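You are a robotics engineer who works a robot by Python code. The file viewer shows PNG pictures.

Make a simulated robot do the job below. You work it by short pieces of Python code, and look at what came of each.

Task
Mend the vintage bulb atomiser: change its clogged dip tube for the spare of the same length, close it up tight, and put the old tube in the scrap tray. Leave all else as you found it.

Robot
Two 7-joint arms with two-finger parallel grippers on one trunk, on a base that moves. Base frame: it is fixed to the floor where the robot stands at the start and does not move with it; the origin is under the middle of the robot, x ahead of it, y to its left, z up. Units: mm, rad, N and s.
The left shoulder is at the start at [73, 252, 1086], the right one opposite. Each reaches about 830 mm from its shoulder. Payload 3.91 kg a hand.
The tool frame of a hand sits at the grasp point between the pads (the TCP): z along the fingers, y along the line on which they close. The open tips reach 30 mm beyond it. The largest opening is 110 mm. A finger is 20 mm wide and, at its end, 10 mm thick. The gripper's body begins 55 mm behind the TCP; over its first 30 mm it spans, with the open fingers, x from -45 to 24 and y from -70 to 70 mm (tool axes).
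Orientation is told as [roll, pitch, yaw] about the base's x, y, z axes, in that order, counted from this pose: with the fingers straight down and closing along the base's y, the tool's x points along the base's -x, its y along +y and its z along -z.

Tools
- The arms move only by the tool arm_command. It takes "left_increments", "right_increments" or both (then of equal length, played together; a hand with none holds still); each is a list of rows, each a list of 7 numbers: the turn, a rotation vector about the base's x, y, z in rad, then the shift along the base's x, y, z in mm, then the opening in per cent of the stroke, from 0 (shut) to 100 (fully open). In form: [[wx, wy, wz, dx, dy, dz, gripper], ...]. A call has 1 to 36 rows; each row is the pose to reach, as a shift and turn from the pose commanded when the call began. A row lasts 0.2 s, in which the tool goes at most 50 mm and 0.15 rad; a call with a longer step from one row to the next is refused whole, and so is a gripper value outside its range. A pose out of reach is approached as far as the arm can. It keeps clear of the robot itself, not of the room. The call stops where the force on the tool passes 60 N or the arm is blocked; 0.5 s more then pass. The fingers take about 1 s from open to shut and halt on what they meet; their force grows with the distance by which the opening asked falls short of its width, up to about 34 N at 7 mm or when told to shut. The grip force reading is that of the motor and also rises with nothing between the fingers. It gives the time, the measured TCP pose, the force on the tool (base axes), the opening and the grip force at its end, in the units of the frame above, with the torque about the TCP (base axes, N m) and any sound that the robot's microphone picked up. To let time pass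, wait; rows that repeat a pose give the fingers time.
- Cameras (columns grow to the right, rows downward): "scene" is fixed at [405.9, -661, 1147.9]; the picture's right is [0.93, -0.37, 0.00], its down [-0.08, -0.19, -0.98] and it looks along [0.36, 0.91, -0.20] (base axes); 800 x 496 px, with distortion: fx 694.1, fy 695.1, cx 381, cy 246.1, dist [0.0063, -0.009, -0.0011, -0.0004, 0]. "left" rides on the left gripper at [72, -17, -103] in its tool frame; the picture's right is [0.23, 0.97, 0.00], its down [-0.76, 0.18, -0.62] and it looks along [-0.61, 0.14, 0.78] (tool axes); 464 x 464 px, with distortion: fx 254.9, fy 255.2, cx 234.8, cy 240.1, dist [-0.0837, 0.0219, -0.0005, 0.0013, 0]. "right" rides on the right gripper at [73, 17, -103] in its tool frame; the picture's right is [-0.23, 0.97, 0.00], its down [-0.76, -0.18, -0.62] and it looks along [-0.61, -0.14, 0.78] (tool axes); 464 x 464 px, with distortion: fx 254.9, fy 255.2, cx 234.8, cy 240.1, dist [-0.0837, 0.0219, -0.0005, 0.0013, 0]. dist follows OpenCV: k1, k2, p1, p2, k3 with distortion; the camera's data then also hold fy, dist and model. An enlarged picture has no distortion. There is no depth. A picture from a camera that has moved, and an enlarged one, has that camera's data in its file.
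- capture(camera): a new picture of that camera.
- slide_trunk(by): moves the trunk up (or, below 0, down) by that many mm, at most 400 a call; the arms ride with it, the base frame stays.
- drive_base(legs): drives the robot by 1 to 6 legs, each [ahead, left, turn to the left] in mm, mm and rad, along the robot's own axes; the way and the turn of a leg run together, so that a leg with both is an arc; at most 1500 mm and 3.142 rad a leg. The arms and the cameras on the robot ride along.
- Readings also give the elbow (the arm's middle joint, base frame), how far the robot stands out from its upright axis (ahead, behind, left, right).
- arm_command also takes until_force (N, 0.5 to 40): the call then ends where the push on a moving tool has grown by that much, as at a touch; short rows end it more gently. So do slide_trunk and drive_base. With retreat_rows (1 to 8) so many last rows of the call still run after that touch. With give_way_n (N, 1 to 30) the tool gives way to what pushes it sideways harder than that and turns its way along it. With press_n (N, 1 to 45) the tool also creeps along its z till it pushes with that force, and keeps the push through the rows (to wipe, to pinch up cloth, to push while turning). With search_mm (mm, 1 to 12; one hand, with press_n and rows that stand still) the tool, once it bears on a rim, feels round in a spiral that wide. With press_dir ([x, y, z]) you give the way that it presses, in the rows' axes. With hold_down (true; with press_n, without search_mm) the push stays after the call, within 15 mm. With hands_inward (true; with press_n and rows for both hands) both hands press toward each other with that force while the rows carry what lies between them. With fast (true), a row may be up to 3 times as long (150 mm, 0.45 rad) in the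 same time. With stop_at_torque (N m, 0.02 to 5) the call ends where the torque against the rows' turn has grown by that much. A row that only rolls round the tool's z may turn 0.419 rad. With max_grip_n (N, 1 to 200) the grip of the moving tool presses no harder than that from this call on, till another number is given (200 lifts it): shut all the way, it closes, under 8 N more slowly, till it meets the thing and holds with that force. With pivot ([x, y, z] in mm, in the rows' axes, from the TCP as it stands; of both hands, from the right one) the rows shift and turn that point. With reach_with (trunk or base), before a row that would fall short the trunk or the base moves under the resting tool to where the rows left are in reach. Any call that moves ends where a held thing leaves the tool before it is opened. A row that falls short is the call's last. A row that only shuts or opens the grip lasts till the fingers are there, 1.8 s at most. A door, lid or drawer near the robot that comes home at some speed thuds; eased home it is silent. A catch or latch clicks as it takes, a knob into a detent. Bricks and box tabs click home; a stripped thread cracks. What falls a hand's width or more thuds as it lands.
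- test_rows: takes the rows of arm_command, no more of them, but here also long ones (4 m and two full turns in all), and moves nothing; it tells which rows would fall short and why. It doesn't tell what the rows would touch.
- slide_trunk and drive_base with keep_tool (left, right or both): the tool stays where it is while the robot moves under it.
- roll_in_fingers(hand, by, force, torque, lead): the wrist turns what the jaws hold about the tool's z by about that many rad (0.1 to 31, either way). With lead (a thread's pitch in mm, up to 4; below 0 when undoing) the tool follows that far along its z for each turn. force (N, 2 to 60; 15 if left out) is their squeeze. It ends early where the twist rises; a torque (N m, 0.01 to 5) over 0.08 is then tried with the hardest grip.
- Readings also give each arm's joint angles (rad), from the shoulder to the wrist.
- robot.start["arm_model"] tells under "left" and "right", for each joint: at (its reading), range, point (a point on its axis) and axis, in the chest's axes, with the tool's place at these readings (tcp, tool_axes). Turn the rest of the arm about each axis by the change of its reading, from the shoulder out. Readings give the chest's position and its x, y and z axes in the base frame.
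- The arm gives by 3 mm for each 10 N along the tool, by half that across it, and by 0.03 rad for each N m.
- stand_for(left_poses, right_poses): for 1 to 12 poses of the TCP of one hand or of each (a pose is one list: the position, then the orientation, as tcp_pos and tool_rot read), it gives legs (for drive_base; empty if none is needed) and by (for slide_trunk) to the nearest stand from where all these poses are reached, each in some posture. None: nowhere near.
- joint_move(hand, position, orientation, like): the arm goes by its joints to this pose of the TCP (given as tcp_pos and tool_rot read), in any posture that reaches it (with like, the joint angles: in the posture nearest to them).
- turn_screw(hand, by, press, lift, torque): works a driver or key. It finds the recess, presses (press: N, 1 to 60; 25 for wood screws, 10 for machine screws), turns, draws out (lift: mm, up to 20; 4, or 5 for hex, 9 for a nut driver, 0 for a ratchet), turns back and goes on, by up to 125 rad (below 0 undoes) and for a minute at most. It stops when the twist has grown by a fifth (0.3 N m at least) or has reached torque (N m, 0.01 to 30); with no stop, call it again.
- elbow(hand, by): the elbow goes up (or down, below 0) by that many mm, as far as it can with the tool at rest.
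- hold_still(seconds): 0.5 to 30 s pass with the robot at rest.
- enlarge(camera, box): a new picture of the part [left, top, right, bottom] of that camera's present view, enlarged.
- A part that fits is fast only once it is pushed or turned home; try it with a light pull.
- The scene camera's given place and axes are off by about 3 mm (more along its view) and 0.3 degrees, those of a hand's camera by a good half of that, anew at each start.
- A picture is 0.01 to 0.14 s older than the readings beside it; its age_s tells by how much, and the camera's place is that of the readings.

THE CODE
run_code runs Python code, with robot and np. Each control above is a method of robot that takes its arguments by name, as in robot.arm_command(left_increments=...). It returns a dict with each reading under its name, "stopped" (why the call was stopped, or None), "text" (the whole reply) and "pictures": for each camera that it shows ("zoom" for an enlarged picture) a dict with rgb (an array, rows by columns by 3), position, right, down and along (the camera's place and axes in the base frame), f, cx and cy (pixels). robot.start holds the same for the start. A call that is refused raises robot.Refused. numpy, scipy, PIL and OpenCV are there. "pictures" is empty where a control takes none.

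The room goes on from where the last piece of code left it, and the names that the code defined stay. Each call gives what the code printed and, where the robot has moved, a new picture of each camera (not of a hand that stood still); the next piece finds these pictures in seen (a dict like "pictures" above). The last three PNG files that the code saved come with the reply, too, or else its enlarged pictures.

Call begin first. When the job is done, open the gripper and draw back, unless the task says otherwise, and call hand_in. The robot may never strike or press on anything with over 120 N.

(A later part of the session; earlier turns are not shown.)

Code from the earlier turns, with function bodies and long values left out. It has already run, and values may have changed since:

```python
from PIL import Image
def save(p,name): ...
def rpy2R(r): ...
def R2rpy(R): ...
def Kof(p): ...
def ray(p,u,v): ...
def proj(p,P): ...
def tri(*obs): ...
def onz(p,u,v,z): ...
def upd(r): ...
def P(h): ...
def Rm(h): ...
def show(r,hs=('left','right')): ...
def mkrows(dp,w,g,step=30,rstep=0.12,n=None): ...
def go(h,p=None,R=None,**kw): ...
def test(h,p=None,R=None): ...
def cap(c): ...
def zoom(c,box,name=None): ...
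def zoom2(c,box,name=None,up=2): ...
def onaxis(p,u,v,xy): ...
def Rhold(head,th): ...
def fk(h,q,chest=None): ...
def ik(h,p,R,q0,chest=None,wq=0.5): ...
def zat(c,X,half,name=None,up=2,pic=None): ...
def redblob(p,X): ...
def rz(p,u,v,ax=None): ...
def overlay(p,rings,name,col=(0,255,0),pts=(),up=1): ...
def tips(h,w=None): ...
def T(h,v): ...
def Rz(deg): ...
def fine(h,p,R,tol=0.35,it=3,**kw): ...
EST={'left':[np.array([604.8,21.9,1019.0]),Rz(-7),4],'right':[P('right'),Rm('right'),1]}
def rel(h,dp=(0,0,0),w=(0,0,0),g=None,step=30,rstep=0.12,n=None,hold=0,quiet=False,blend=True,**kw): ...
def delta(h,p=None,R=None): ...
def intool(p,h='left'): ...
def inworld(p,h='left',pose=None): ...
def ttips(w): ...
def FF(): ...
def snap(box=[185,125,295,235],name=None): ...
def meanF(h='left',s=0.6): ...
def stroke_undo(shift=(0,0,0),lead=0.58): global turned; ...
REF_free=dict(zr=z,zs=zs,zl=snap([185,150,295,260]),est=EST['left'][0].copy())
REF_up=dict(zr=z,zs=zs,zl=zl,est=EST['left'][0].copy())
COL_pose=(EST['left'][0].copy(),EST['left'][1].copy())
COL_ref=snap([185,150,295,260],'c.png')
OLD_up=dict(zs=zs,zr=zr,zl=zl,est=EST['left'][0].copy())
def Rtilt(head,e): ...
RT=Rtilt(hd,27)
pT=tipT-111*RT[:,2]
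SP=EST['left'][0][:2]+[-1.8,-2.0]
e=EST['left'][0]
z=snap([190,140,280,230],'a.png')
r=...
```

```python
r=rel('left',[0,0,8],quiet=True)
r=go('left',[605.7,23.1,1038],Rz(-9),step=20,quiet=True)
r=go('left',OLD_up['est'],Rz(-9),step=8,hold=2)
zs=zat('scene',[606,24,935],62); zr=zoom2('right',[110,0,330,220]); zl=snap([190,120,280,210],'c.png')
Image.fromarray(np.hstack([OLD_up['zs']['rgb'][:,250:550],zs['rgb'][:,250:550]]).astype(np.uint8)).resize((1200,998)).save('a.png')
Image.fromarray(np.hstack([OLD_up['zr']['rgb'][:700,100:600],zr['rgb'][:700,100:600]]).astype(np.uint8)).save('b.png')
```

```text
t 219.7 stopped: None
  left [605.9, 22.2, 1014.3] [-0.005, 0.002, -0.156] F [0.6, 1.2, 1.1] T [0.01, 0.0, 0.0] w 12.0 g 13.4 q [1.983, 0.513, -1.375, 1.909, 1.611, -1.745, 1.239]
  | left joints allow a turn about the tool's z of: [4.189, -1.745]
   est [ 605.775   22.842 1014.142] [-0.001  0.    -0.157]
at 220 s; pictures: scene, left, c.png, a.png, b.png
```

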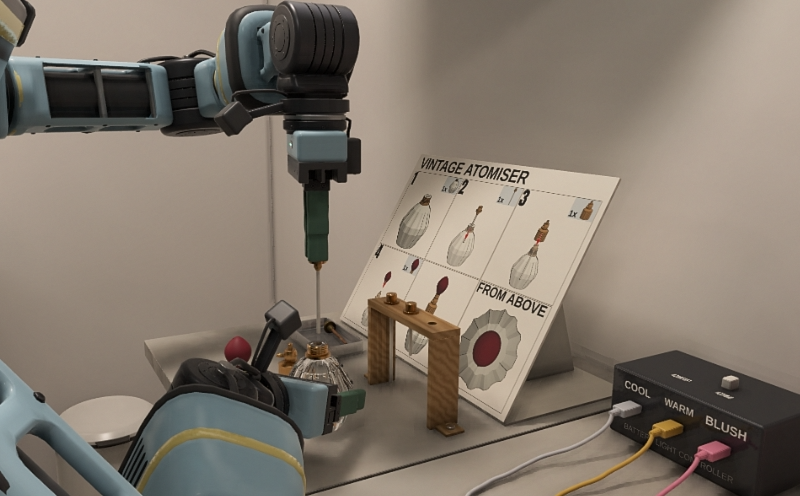

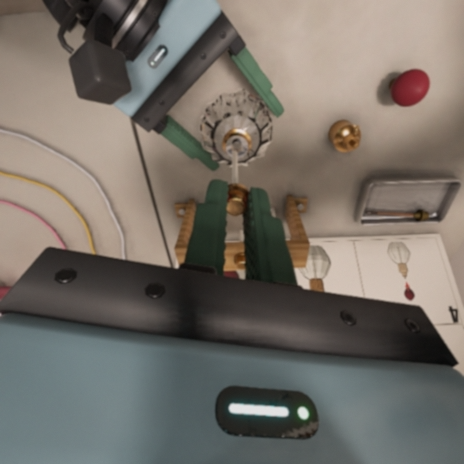

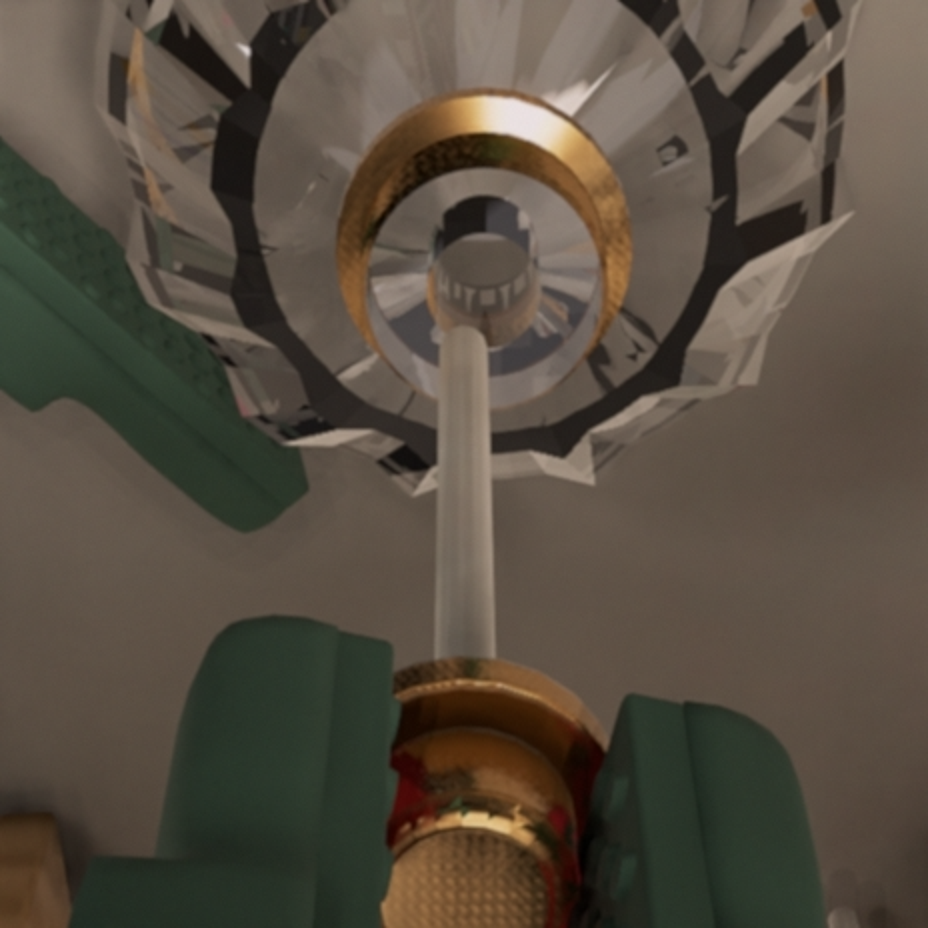

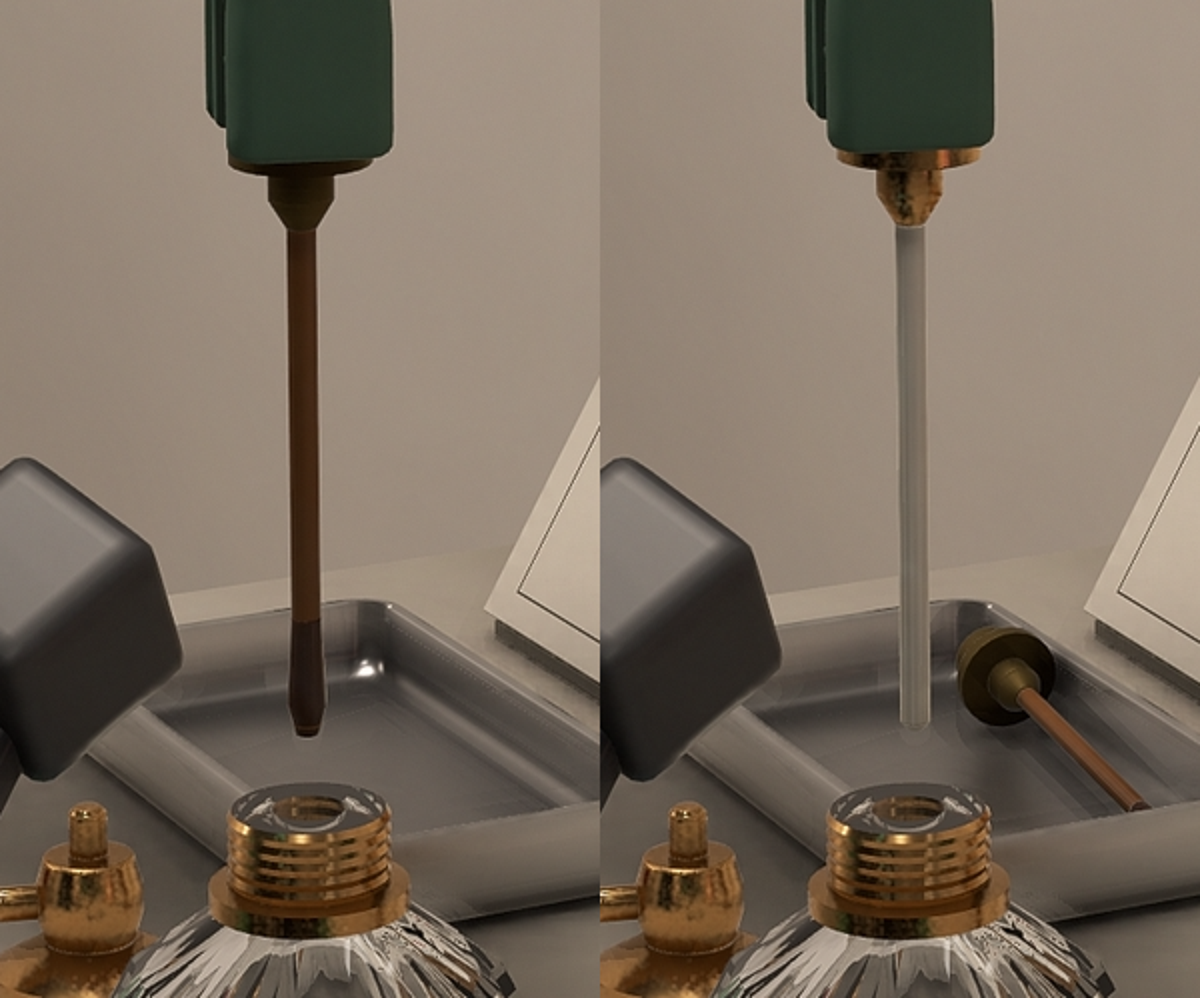

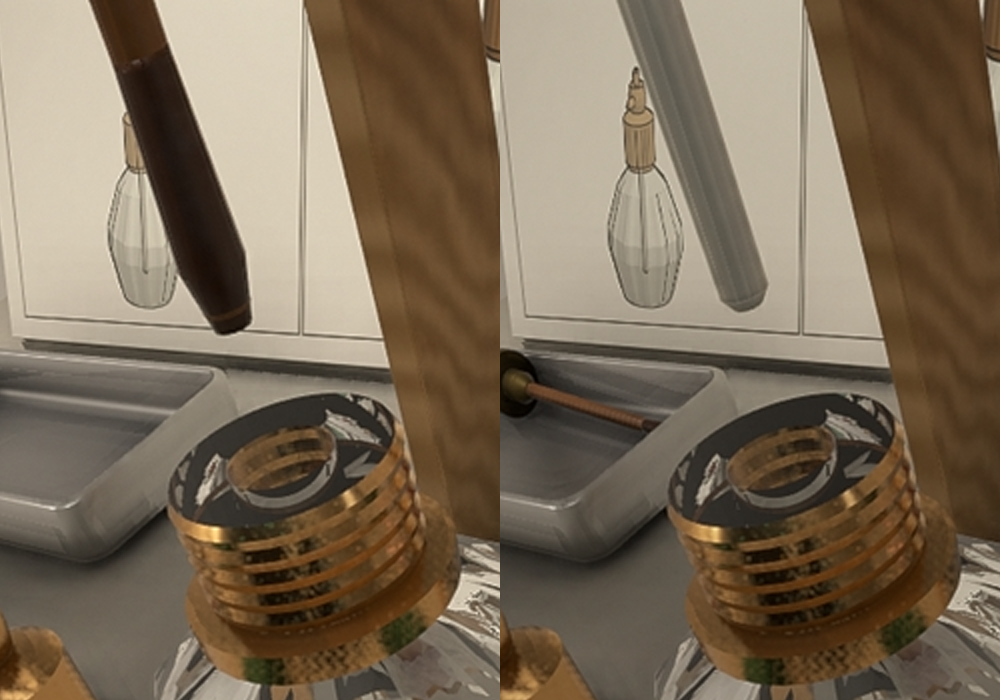

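```python
r=rel('left',[-0.5,1.7,-6],n=3,hold=1,until_force=2,quiet=True,blend=False)
zl=snap([190,120,280,210],'a.png'); zs=zat('scene',[606,24,905],30,'b.png')
```

```text
at 221 s; pictures: scene, left, a.png, b.png
```

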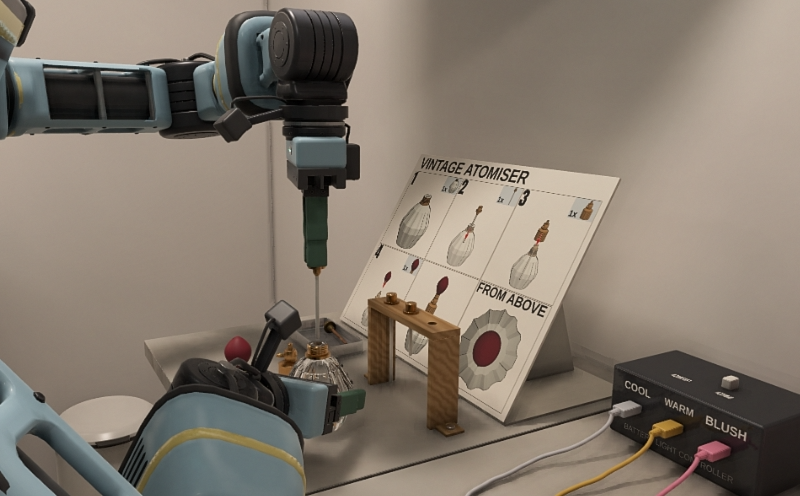

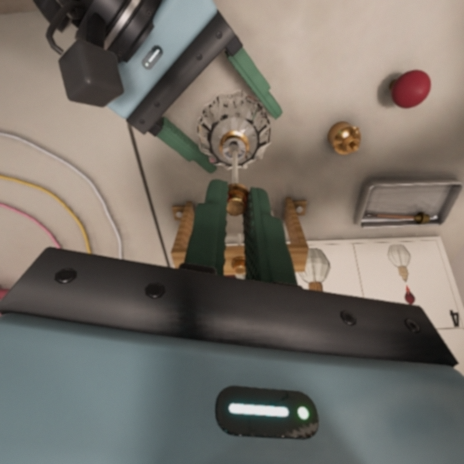

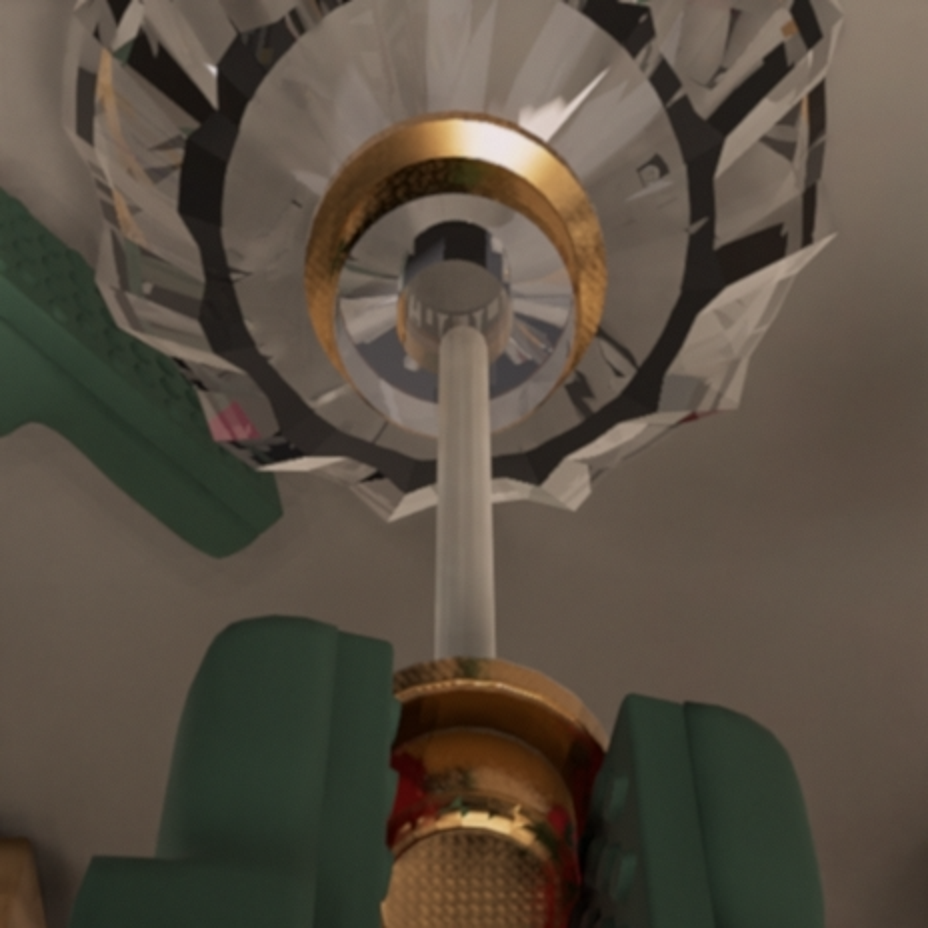

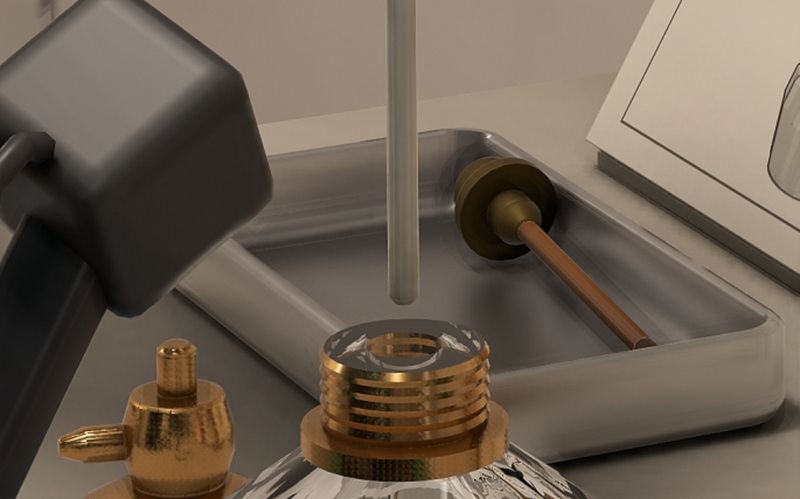

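```python
r=rel('left',[0,-0.6,-14],n=8,until_force=2,quiet=True,blend=False)
if not r['stopped']: r=rel('left',[0,0,-56],n=14,until_force=2.5,hold=1)
zl=snap([190,140,280,230],'a.png'); zs=zat('scene',[606,24,905],30,'b.png'); zr=zoom2('right',[110,0,330,220],'c.png')
```

```text
t 226.0 stopped: None
  left [604.7, 24.1, 938.9] [-0.005, 0.002, -0.156] F [0.9, -0.1, -0.3] T [0.0, 0.01, -0.02] w 12.0 g 14.0 q [1.878, 0.532, -1.477, 1.925, 1.471, -1.63, 1.225]
  | left joints allow a turn about the tool's z of: [4.189, -1.745]
   est [605.16   23.973 938.293] [-0.002  0.001 -0.157]
at 226 s; pictures: scene, left, a.png, b.png, c.png
```

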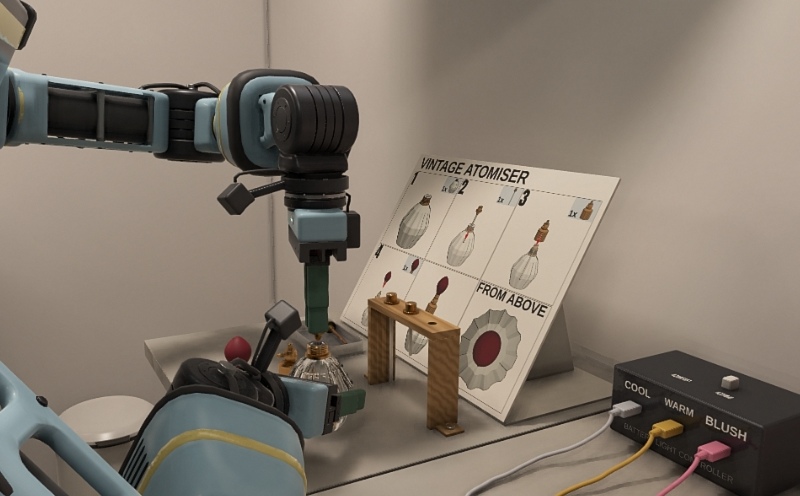

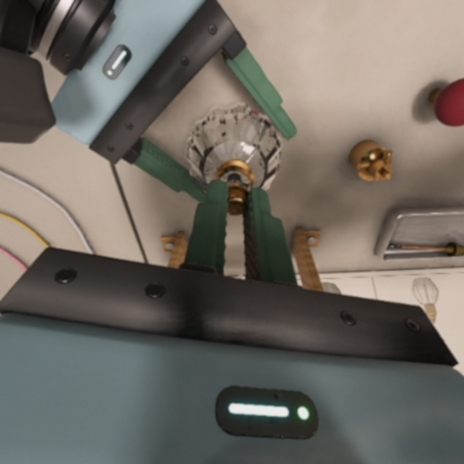

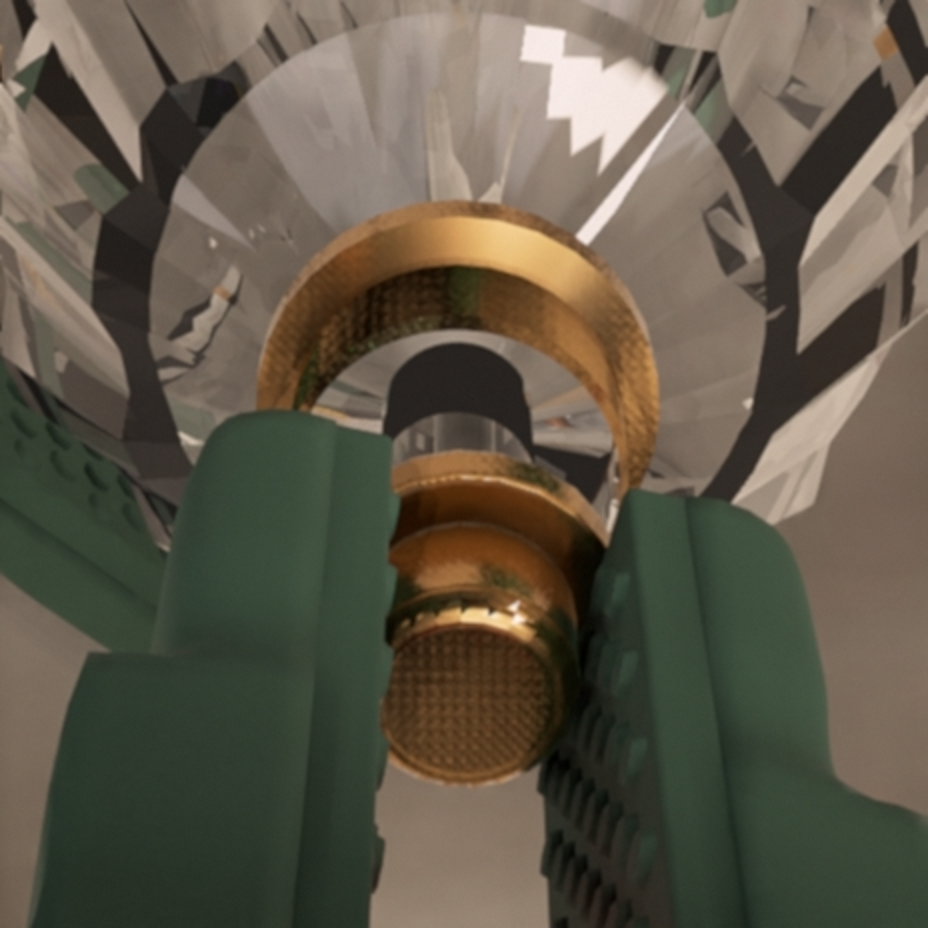

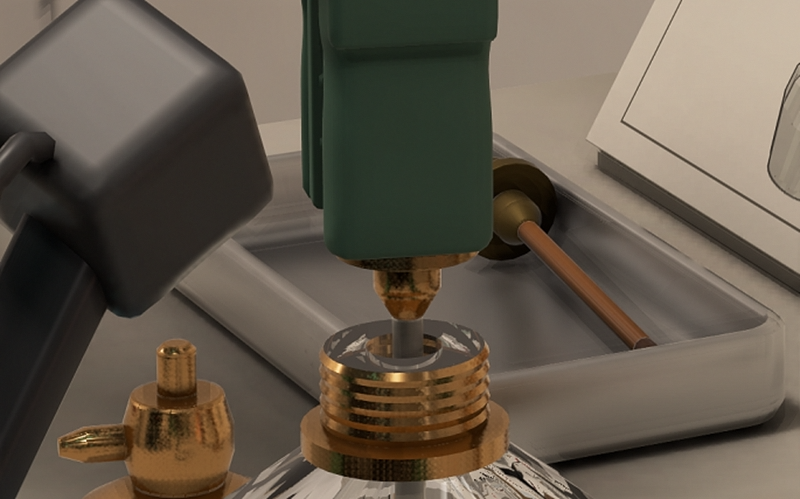

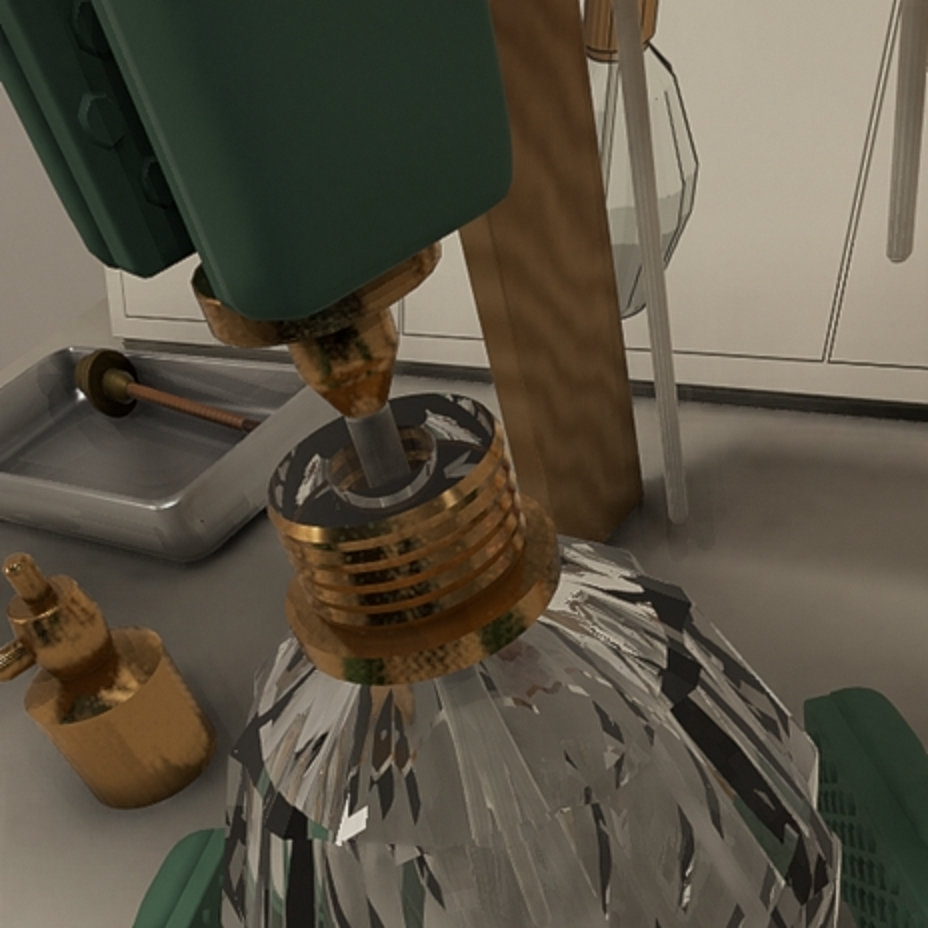

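```python
r=rel('left',[-0.5,-0.5,-3],n=2,until_force=3,quiet=True,blend=False)
if not r['stopped']: r=rel('left',[0,0,-13],n=13,until_force=4)
r=rel('left',[0,0,-0.8],n=1,hold=3,blend=False); FF()
zs=zat('scene',[606,24,905],30,'b.png'); zr=zoom2('right',[110,0,330,220],'c.png')
```

```text
t 230.1 stopped: stopped in row 13 (left hand): the force on the tool changed by as much as was asked; the commanded pose now lies on the row's line, as far along as the tool got
  left [605.3, 23.8, 925.9] [-0.004, 0.002, -0.156] F [-0.6, -0.2, -0.7] T [0.02, 0.0, 0.04] w 12.0 g 13.6 q [1.855, 0.531, -1.489, 1.923, 1.445, -1.616, 1.225]
  | left joints allow a turn about the tool's z of: [4.189, -1.745]
  | stopped in row 13 (left hand): the force on the tool changed by as much as was asked; the commanded pose now lies on the row's line, as far along as the tool got
   est [605.3  23.8 925.9] [-0.004  0.002 -0.156]
t 230.9 stopped: None
  left [605.3, 23.8, 925.8] [-0.005, 0.001, -0.154] F [0.4, 0.9, 2.2] T [0.02, -0.02, -0.01] w 12.0 g 13.3 q [1.855, 0.531, -1.489, 1.923, 1.443, -1.616, 1.225]
  | left joints allow a turn about the tool's z of: [4.189, -1.745]
   est [605.3  23.8 925.1] [-0.004  0.002 -0.156]
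L [605.3, 23.8, 925.8] [0.4, 0.9, 2.2] [0.02, -0.02, -0.01] 12.0 | R [595.3, 13.3, 838.9] [1.6, -0.3, 0.1] [-0.05, 0.01, 0.0]
at 231 s; pictures: scene, left, b.png, c.png
```

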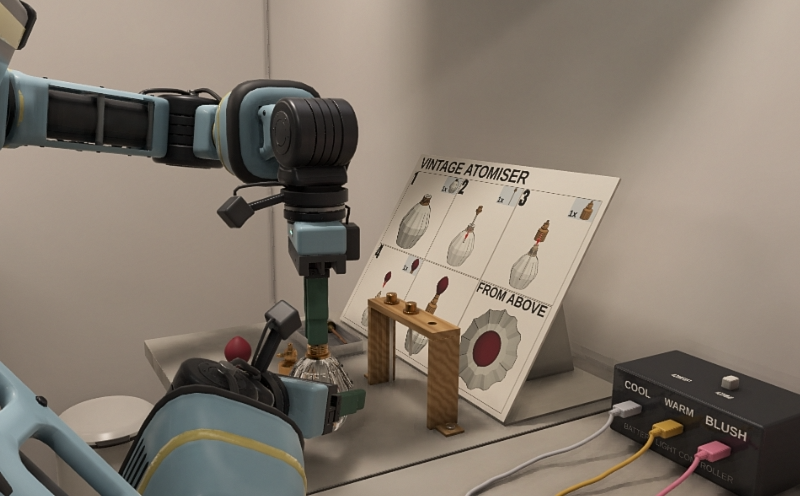

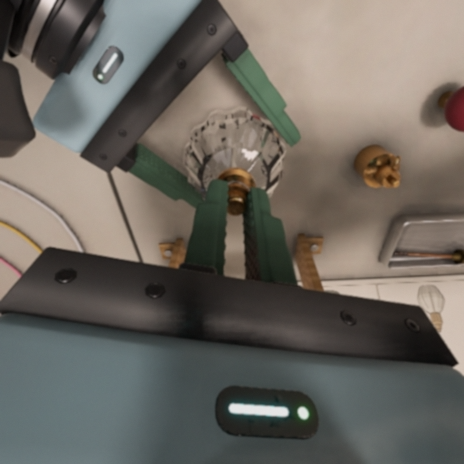

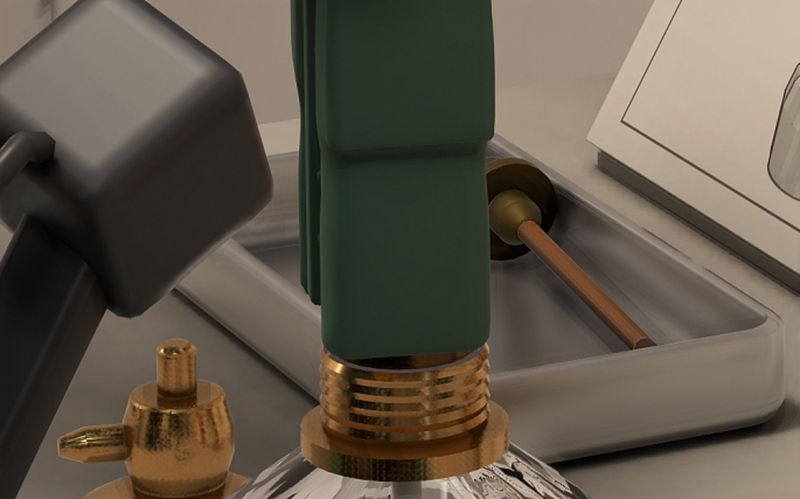

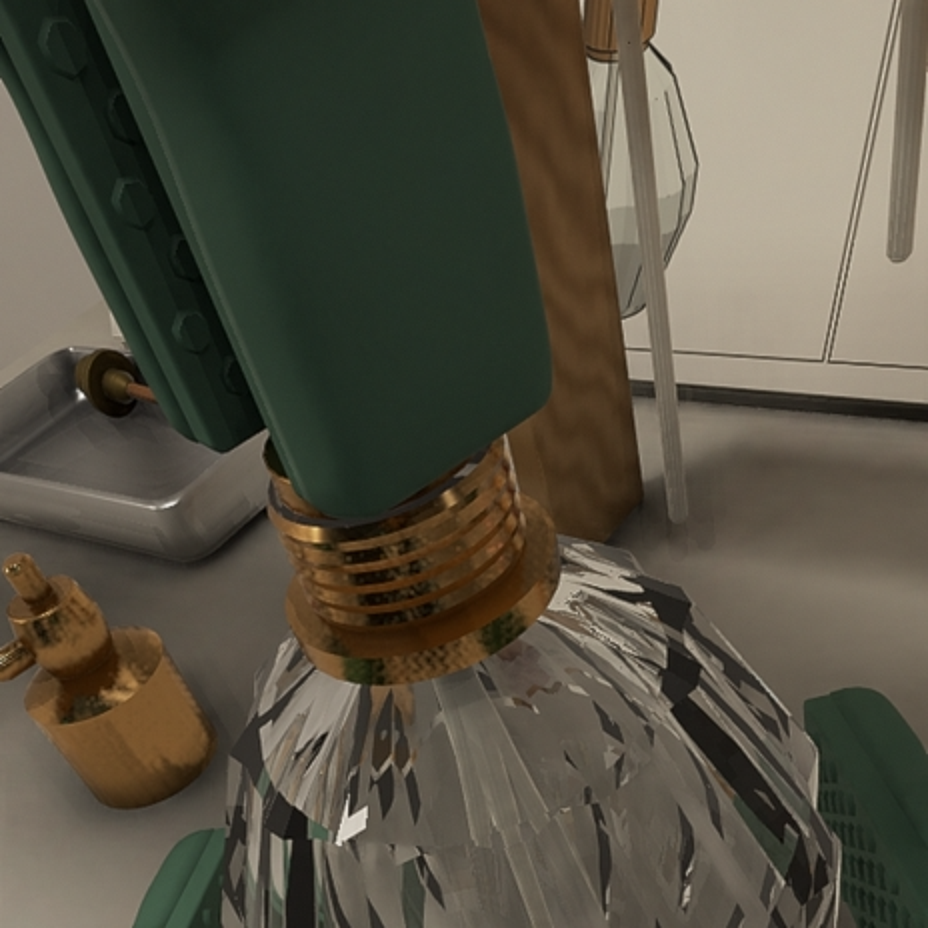

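```python
r=rel('left',g=0,n=1,hold=2,max_grip_n=3,blend=False,quiet=True)
r=rel('left',g=25,n=1,hold=1,blend=False,quiet=True)
r=rel('left',[0,0,45],step=10,quiet=True)
zr=zoom2('right',[110,0,330,220])
Image.fromarray(np.hstack([REF_up['zr']['rgb'][200:750,150:650],zr['rgb'][200:750,150:650]]).astype(np.uint8)).save('a.png')
r=go('left',[*COL_pose[0][:2],970],Rz(-9),g=46,step=25,quiet=True)
r=go('left',[*COL_pose[0][:2],890],Rz(-9),step=20,quiet=True)
r=go('left',[*COL_pose[0][:2],837.5],Rz(-9),step=8,until_force=3,hold=1)
z=snap([185,150,295,260])
Image.fromarray(np.hstack([COL_ref['rgb'],z['rgb']]).astype(np.uint8)).save('b.png')
```

```text
t 239.3 stopped: None
  left [608.8, 151.4, 837.1] [0.002, -0.001, -0.157] F [-0.4, 0.3, -0.1] T [-0.01, -0.03, 0.0] w 50.9 g 0.0 q [1.681, 0.859, -1.534, 1.958, 1.281, -1.454, 0.953]
  | left joints allow a turn about the tool's z of: [4.014, -2.094]
   est [607.3   150.275 837.4  ] [ 0.001 -0.    -0.157]
at 239 s; pictures: scene, left, a.png, b.png
```

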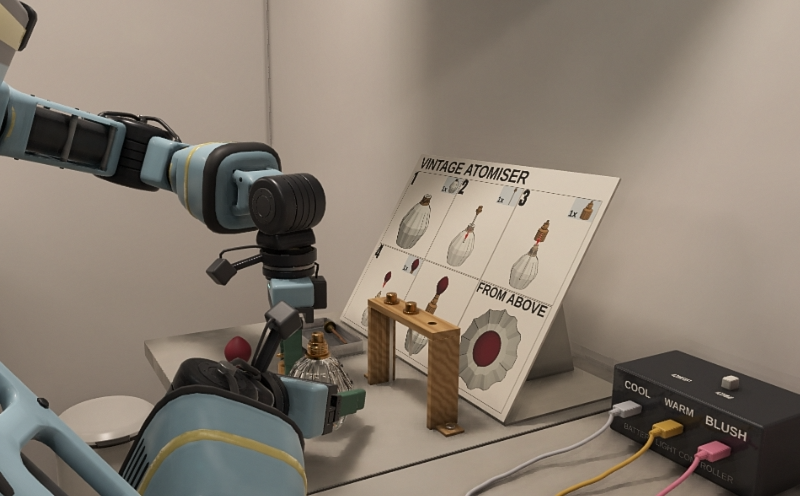

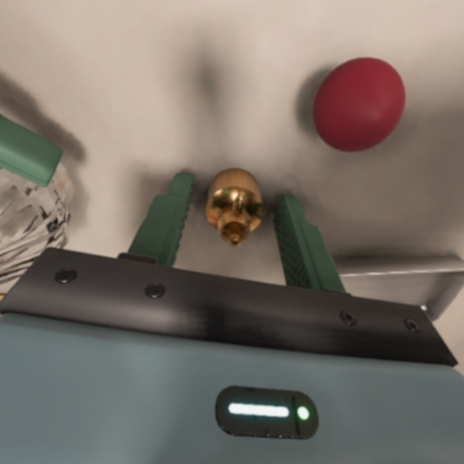

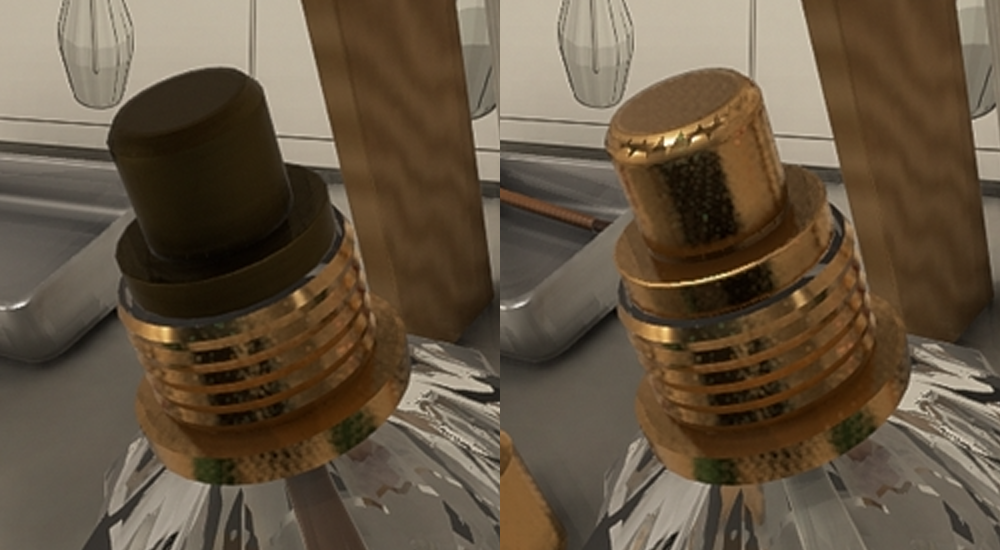

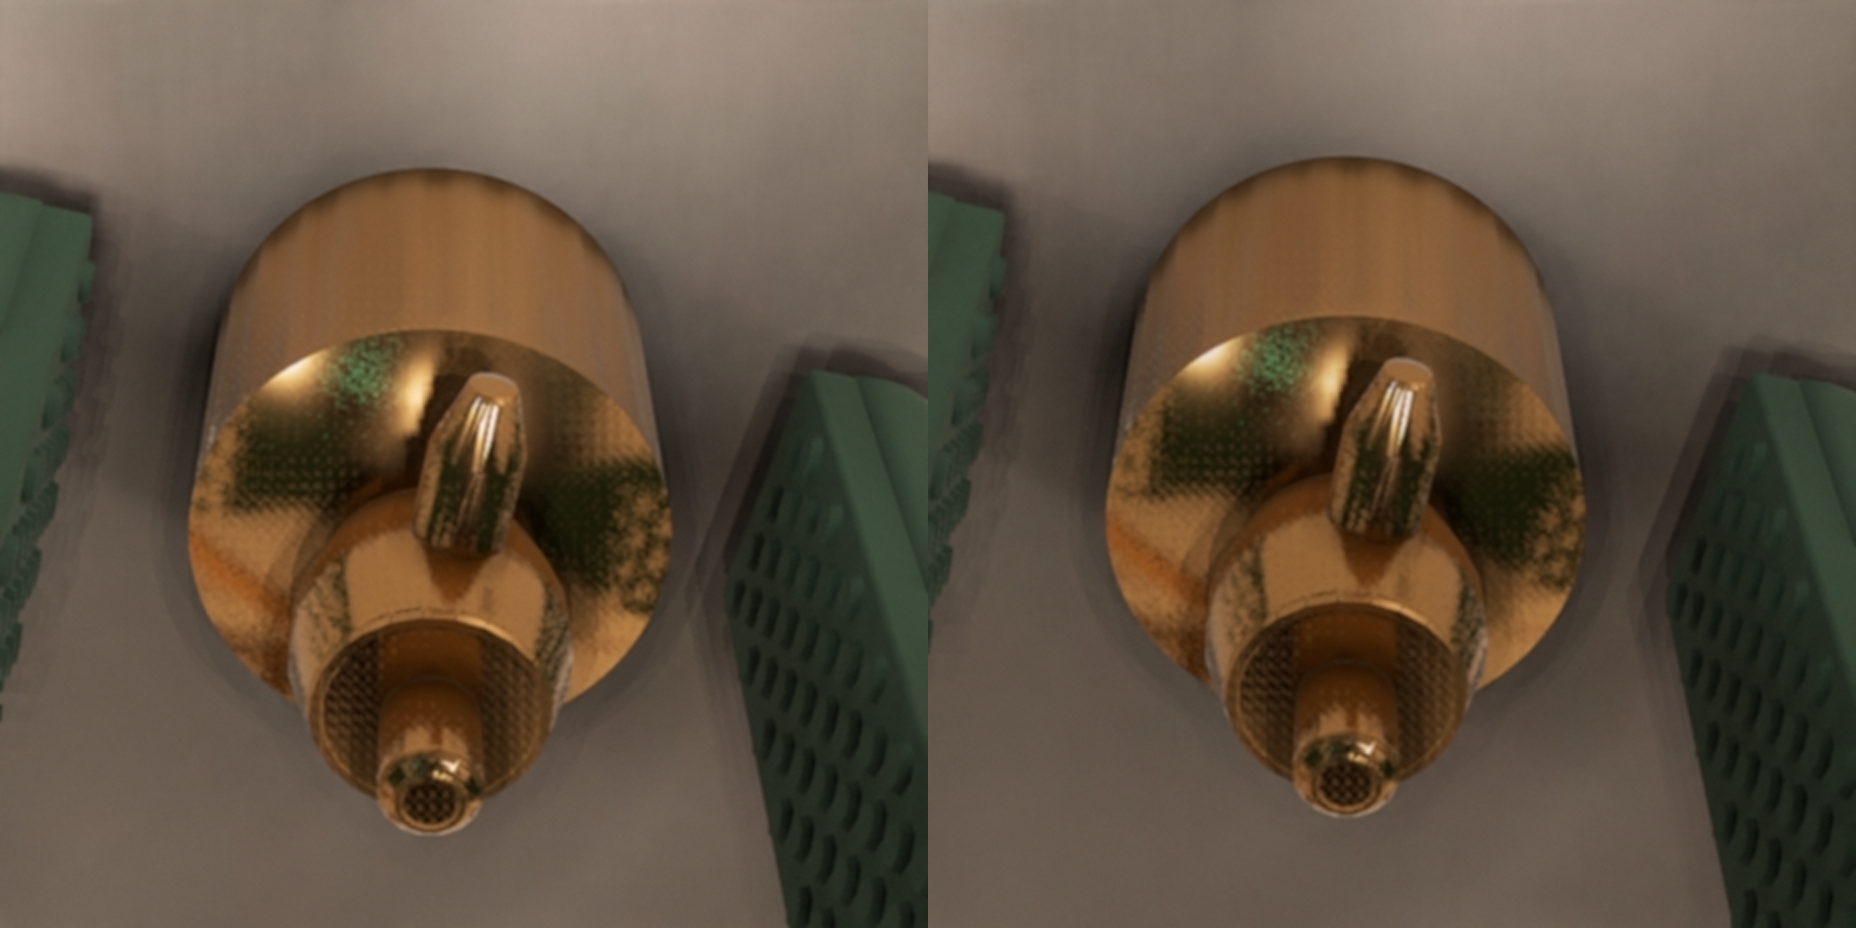

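```python
r=rel('left',[-2.0,-0.9,0],n=2,g=33,hold=1,quiet=True,blend=False)
r=rel('left',g=0,n=1,hold=4,max_grip_n=20,blend=False); 
z=snap([185,150,295,260],'c.png')
r=rel('left',[0,0,10],n=3,quiet=True)
r=rel('left',[0,0,128],step=20,quiet=True)
r=go('left',[605.3,23.3,975],Rz(-9),step=20,quiet=True)
r=go('left',[605.3,23.3,947],Rz(-9),step=8,hold=2,until_force=3)
zr=zoom2('right',[110,0,330,220],'a.png'); zs=zat('scene',[606,24,905],40,'b.png')
```

```text
t 241.7 stopped: None
  left [606.1, 149.8, 836.4] [0.002, -0.001, -0.158] F [-0.2, 0.8, -1.0] T [-0.01, 0.0, -0.02] w 30.3 g 19.4 q [1.679, 0.859, -1.534, 1.965, 1.278, -1.454, 0.96]
  | left joints allow a turn about the tool's z of: [4.014, -2.094]
   est [605.3   149.375 837.4  ] [ 0.001 -0.    -0.157]
t 248.1 stopped: None
  left [606.2, 23.4, 945.6] [-0.005, -0.002, -0.158] F [-0.7, -0.3, -1.0] T [-0.01, -0.01, 0.03] w 30.3 g 19.8 q [1.878, 0.529, -1.454, 1.925, 1.478, -1.651, 1.223]
  | left joints allow a turn about the tool's z of: [4.189, -1.745]
   est [605.525  23.325 946.65 ] [ 0.     0.    -0.157]
at 248 s; pictures: scene, left, c.png, a.png, b.png
```

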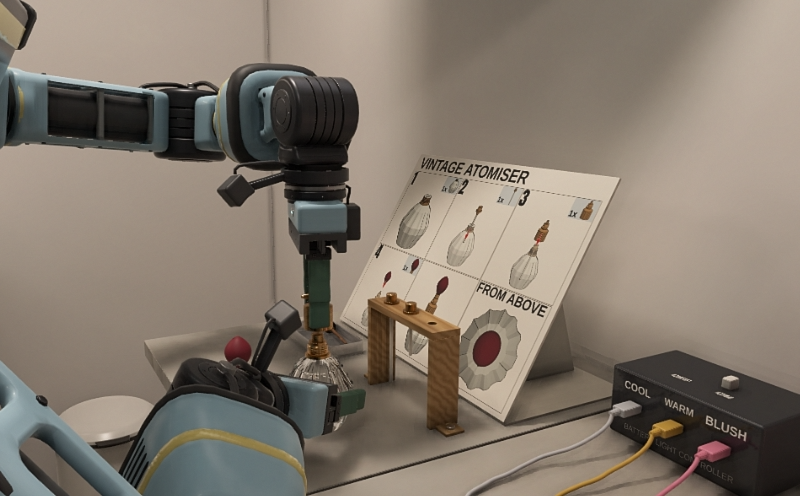

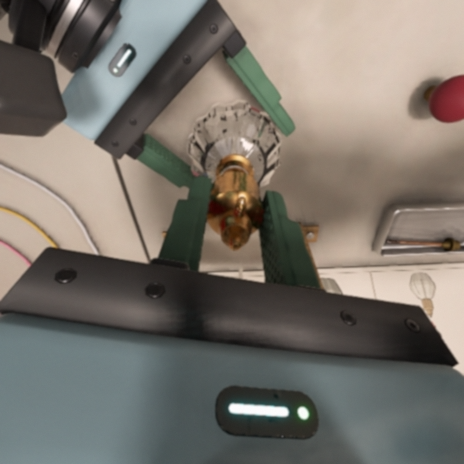

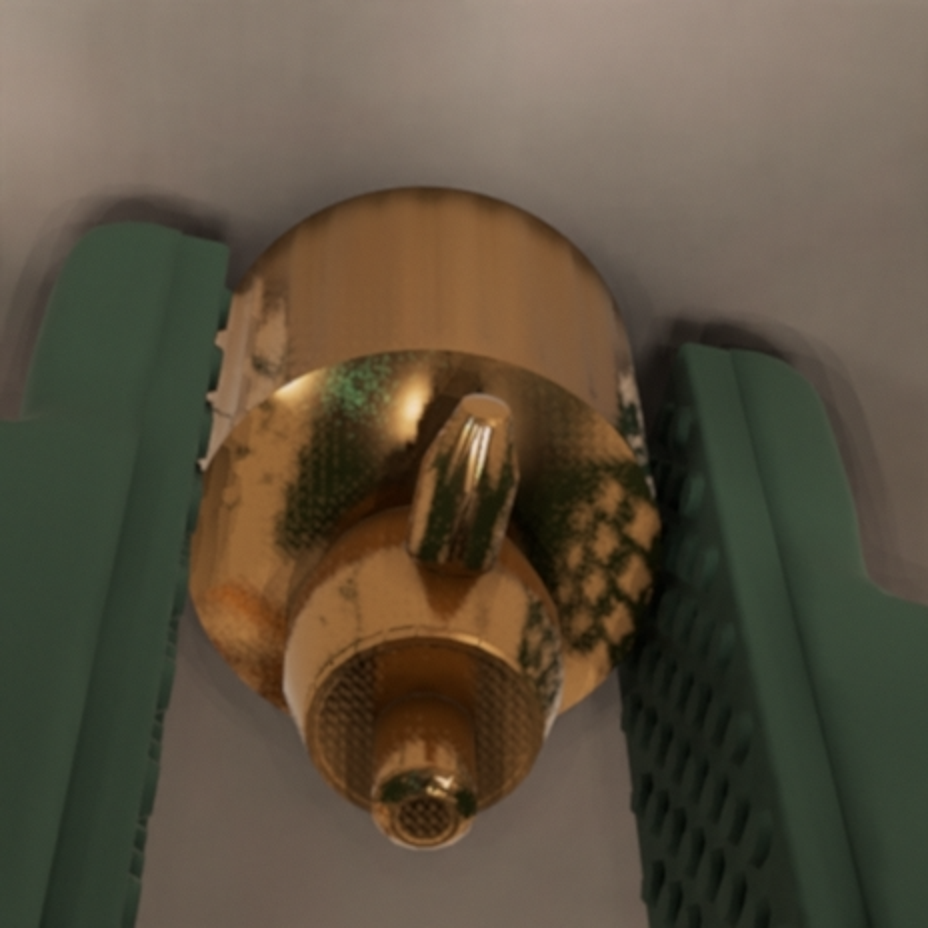

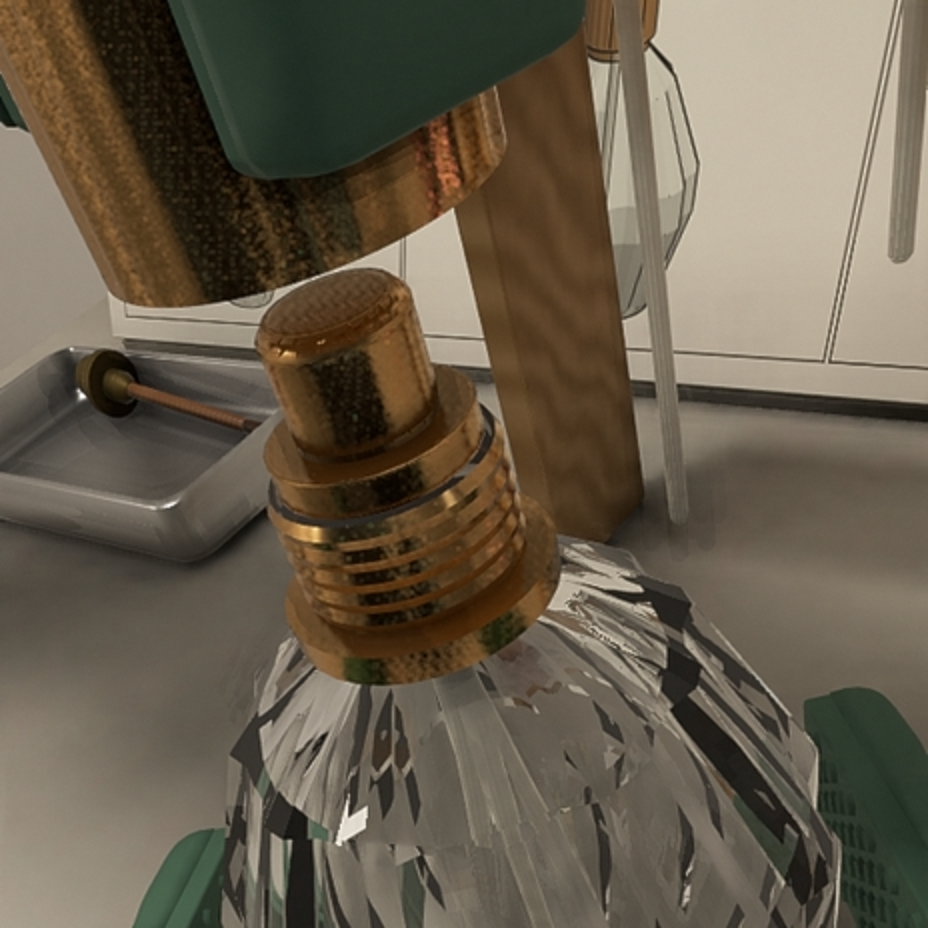

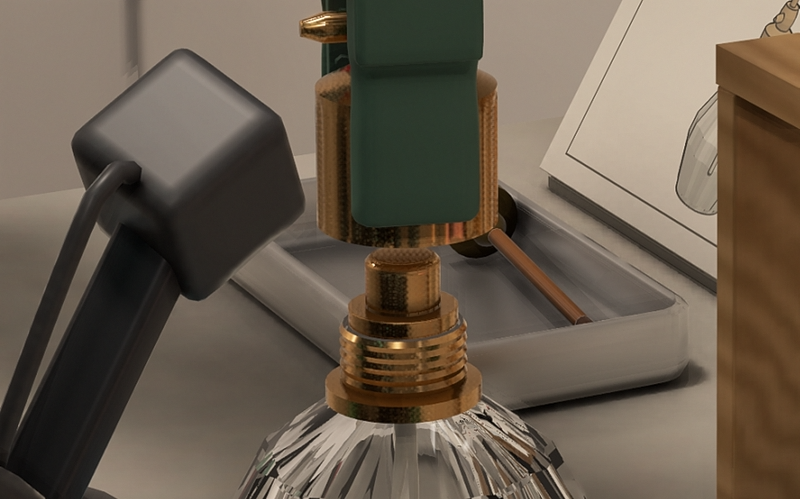

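```python
r=rel('left',[-0.7,0,-11],n=6,hold=1,until_force=3,blend=False)
zl=snap([185,130,295,240],'a.png'); zs=zat('scene',[606,24,905],40,'b.png')
```

```text
t 249.7 stopped: None
  left [606.1, 23.6, 936.4] [-0.005, -0.002, -0.158] F [0.0, 0.8, -0.1] T [0.01, -0.03, -0.01] w 30.3 g 19.3 q [1.862, 0.529, -1.464, 1.923, 1.459, -1.639, 1.222]
  | left joints allow a turn about the tool's z of: [4.189, -1.745]
   est [604.825  23.325 935.65 ] [ 0.     0.    -0.157]
at 250 s; pictures: scene, left, a.png, b.png
```

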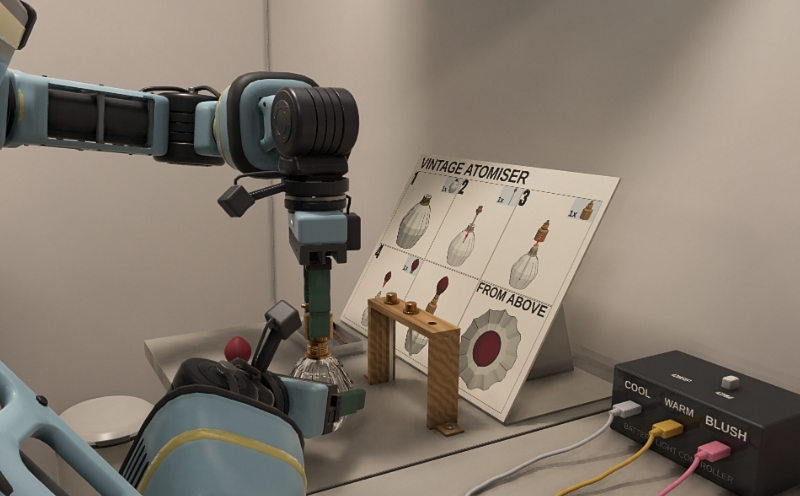

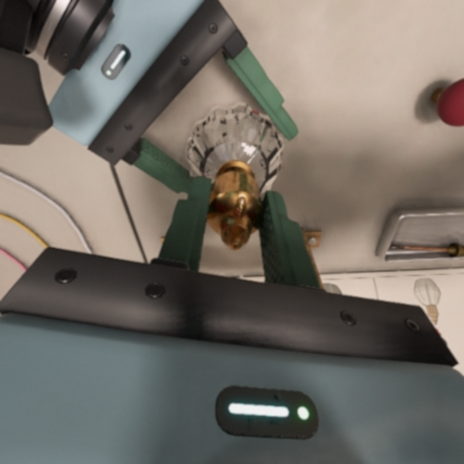

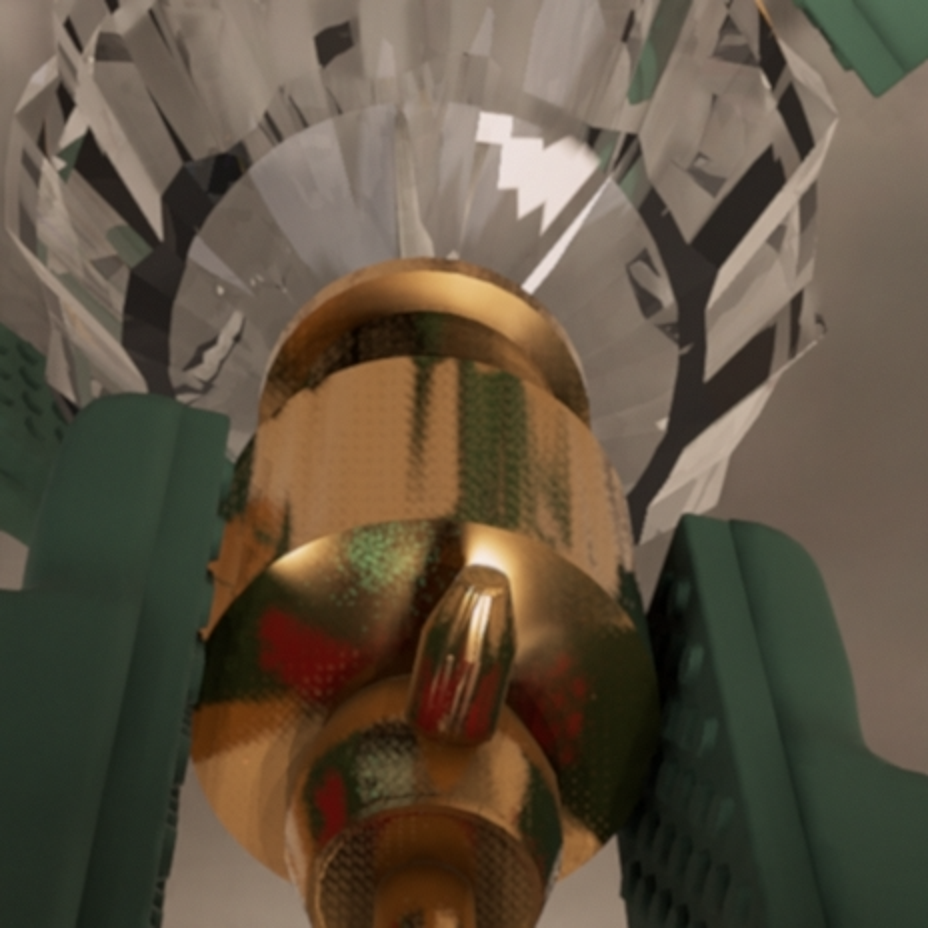

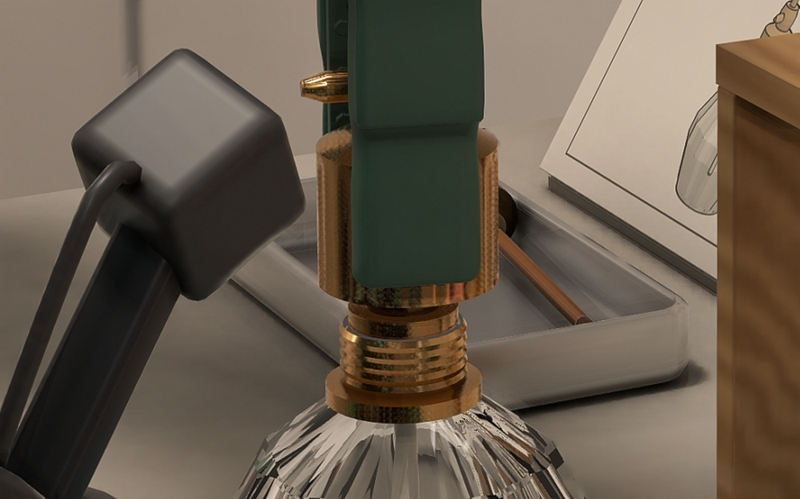

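```python
r=rel('left',[-0.7,0,-4],n=3,until_force=3,blend=False,quiet=True)
if not r['stopped']: r=rel('left',[0,0,-13],n=13,until_force=4)
FF()
zr=zoom2('right',[110,0,330,220]); zs=zat('scene',[606,24,905],40,'b.png')
Image.fromarray(np.hstack([REF_free['zr']['rgb'][:750,:700],zr['rgb'][:750,:700]]).astype(np.uint8)).save('a.png')
```

```text
t 252.5 stopped: stopped in row 6 (left hand): the force on the tool changed by as much as was asked; the commanded pose now lies on the row's line, as far along as the tool got
  left [604.6, 23.7, 928.3] [-0.007, 0.003, -0.16] F [-0.2, -0.7, 0.0] T [-0.01, 0.05, -0.01] w 30.3 g 19.3 q [1.847, 0.532, -1.47, 1.923, 1.443, -1.63, 1.22]
  | left joints allow a turn about the tool's z of: [4.189, -1.745]
  | stopped in row 6 (left hand): the force on the tool changed by as much as was asked; the commanded pose now lies on the row's line, as far along as the tool got
   est [604.6  23.7 928.3] [-0.007  0.003 -0.16 ]
L [604.6, 23.7, 928.3] [-0.2, -0.7, 0.0] [-0.01, 0.05, -0.01] 30.3 | R [595.4, 13.5, 838.9] [0.2, 0.3, -0.2] [-0.02, 0.0, 0.02]
at 252 s; pictures: scene, left, b.png, a.png
```

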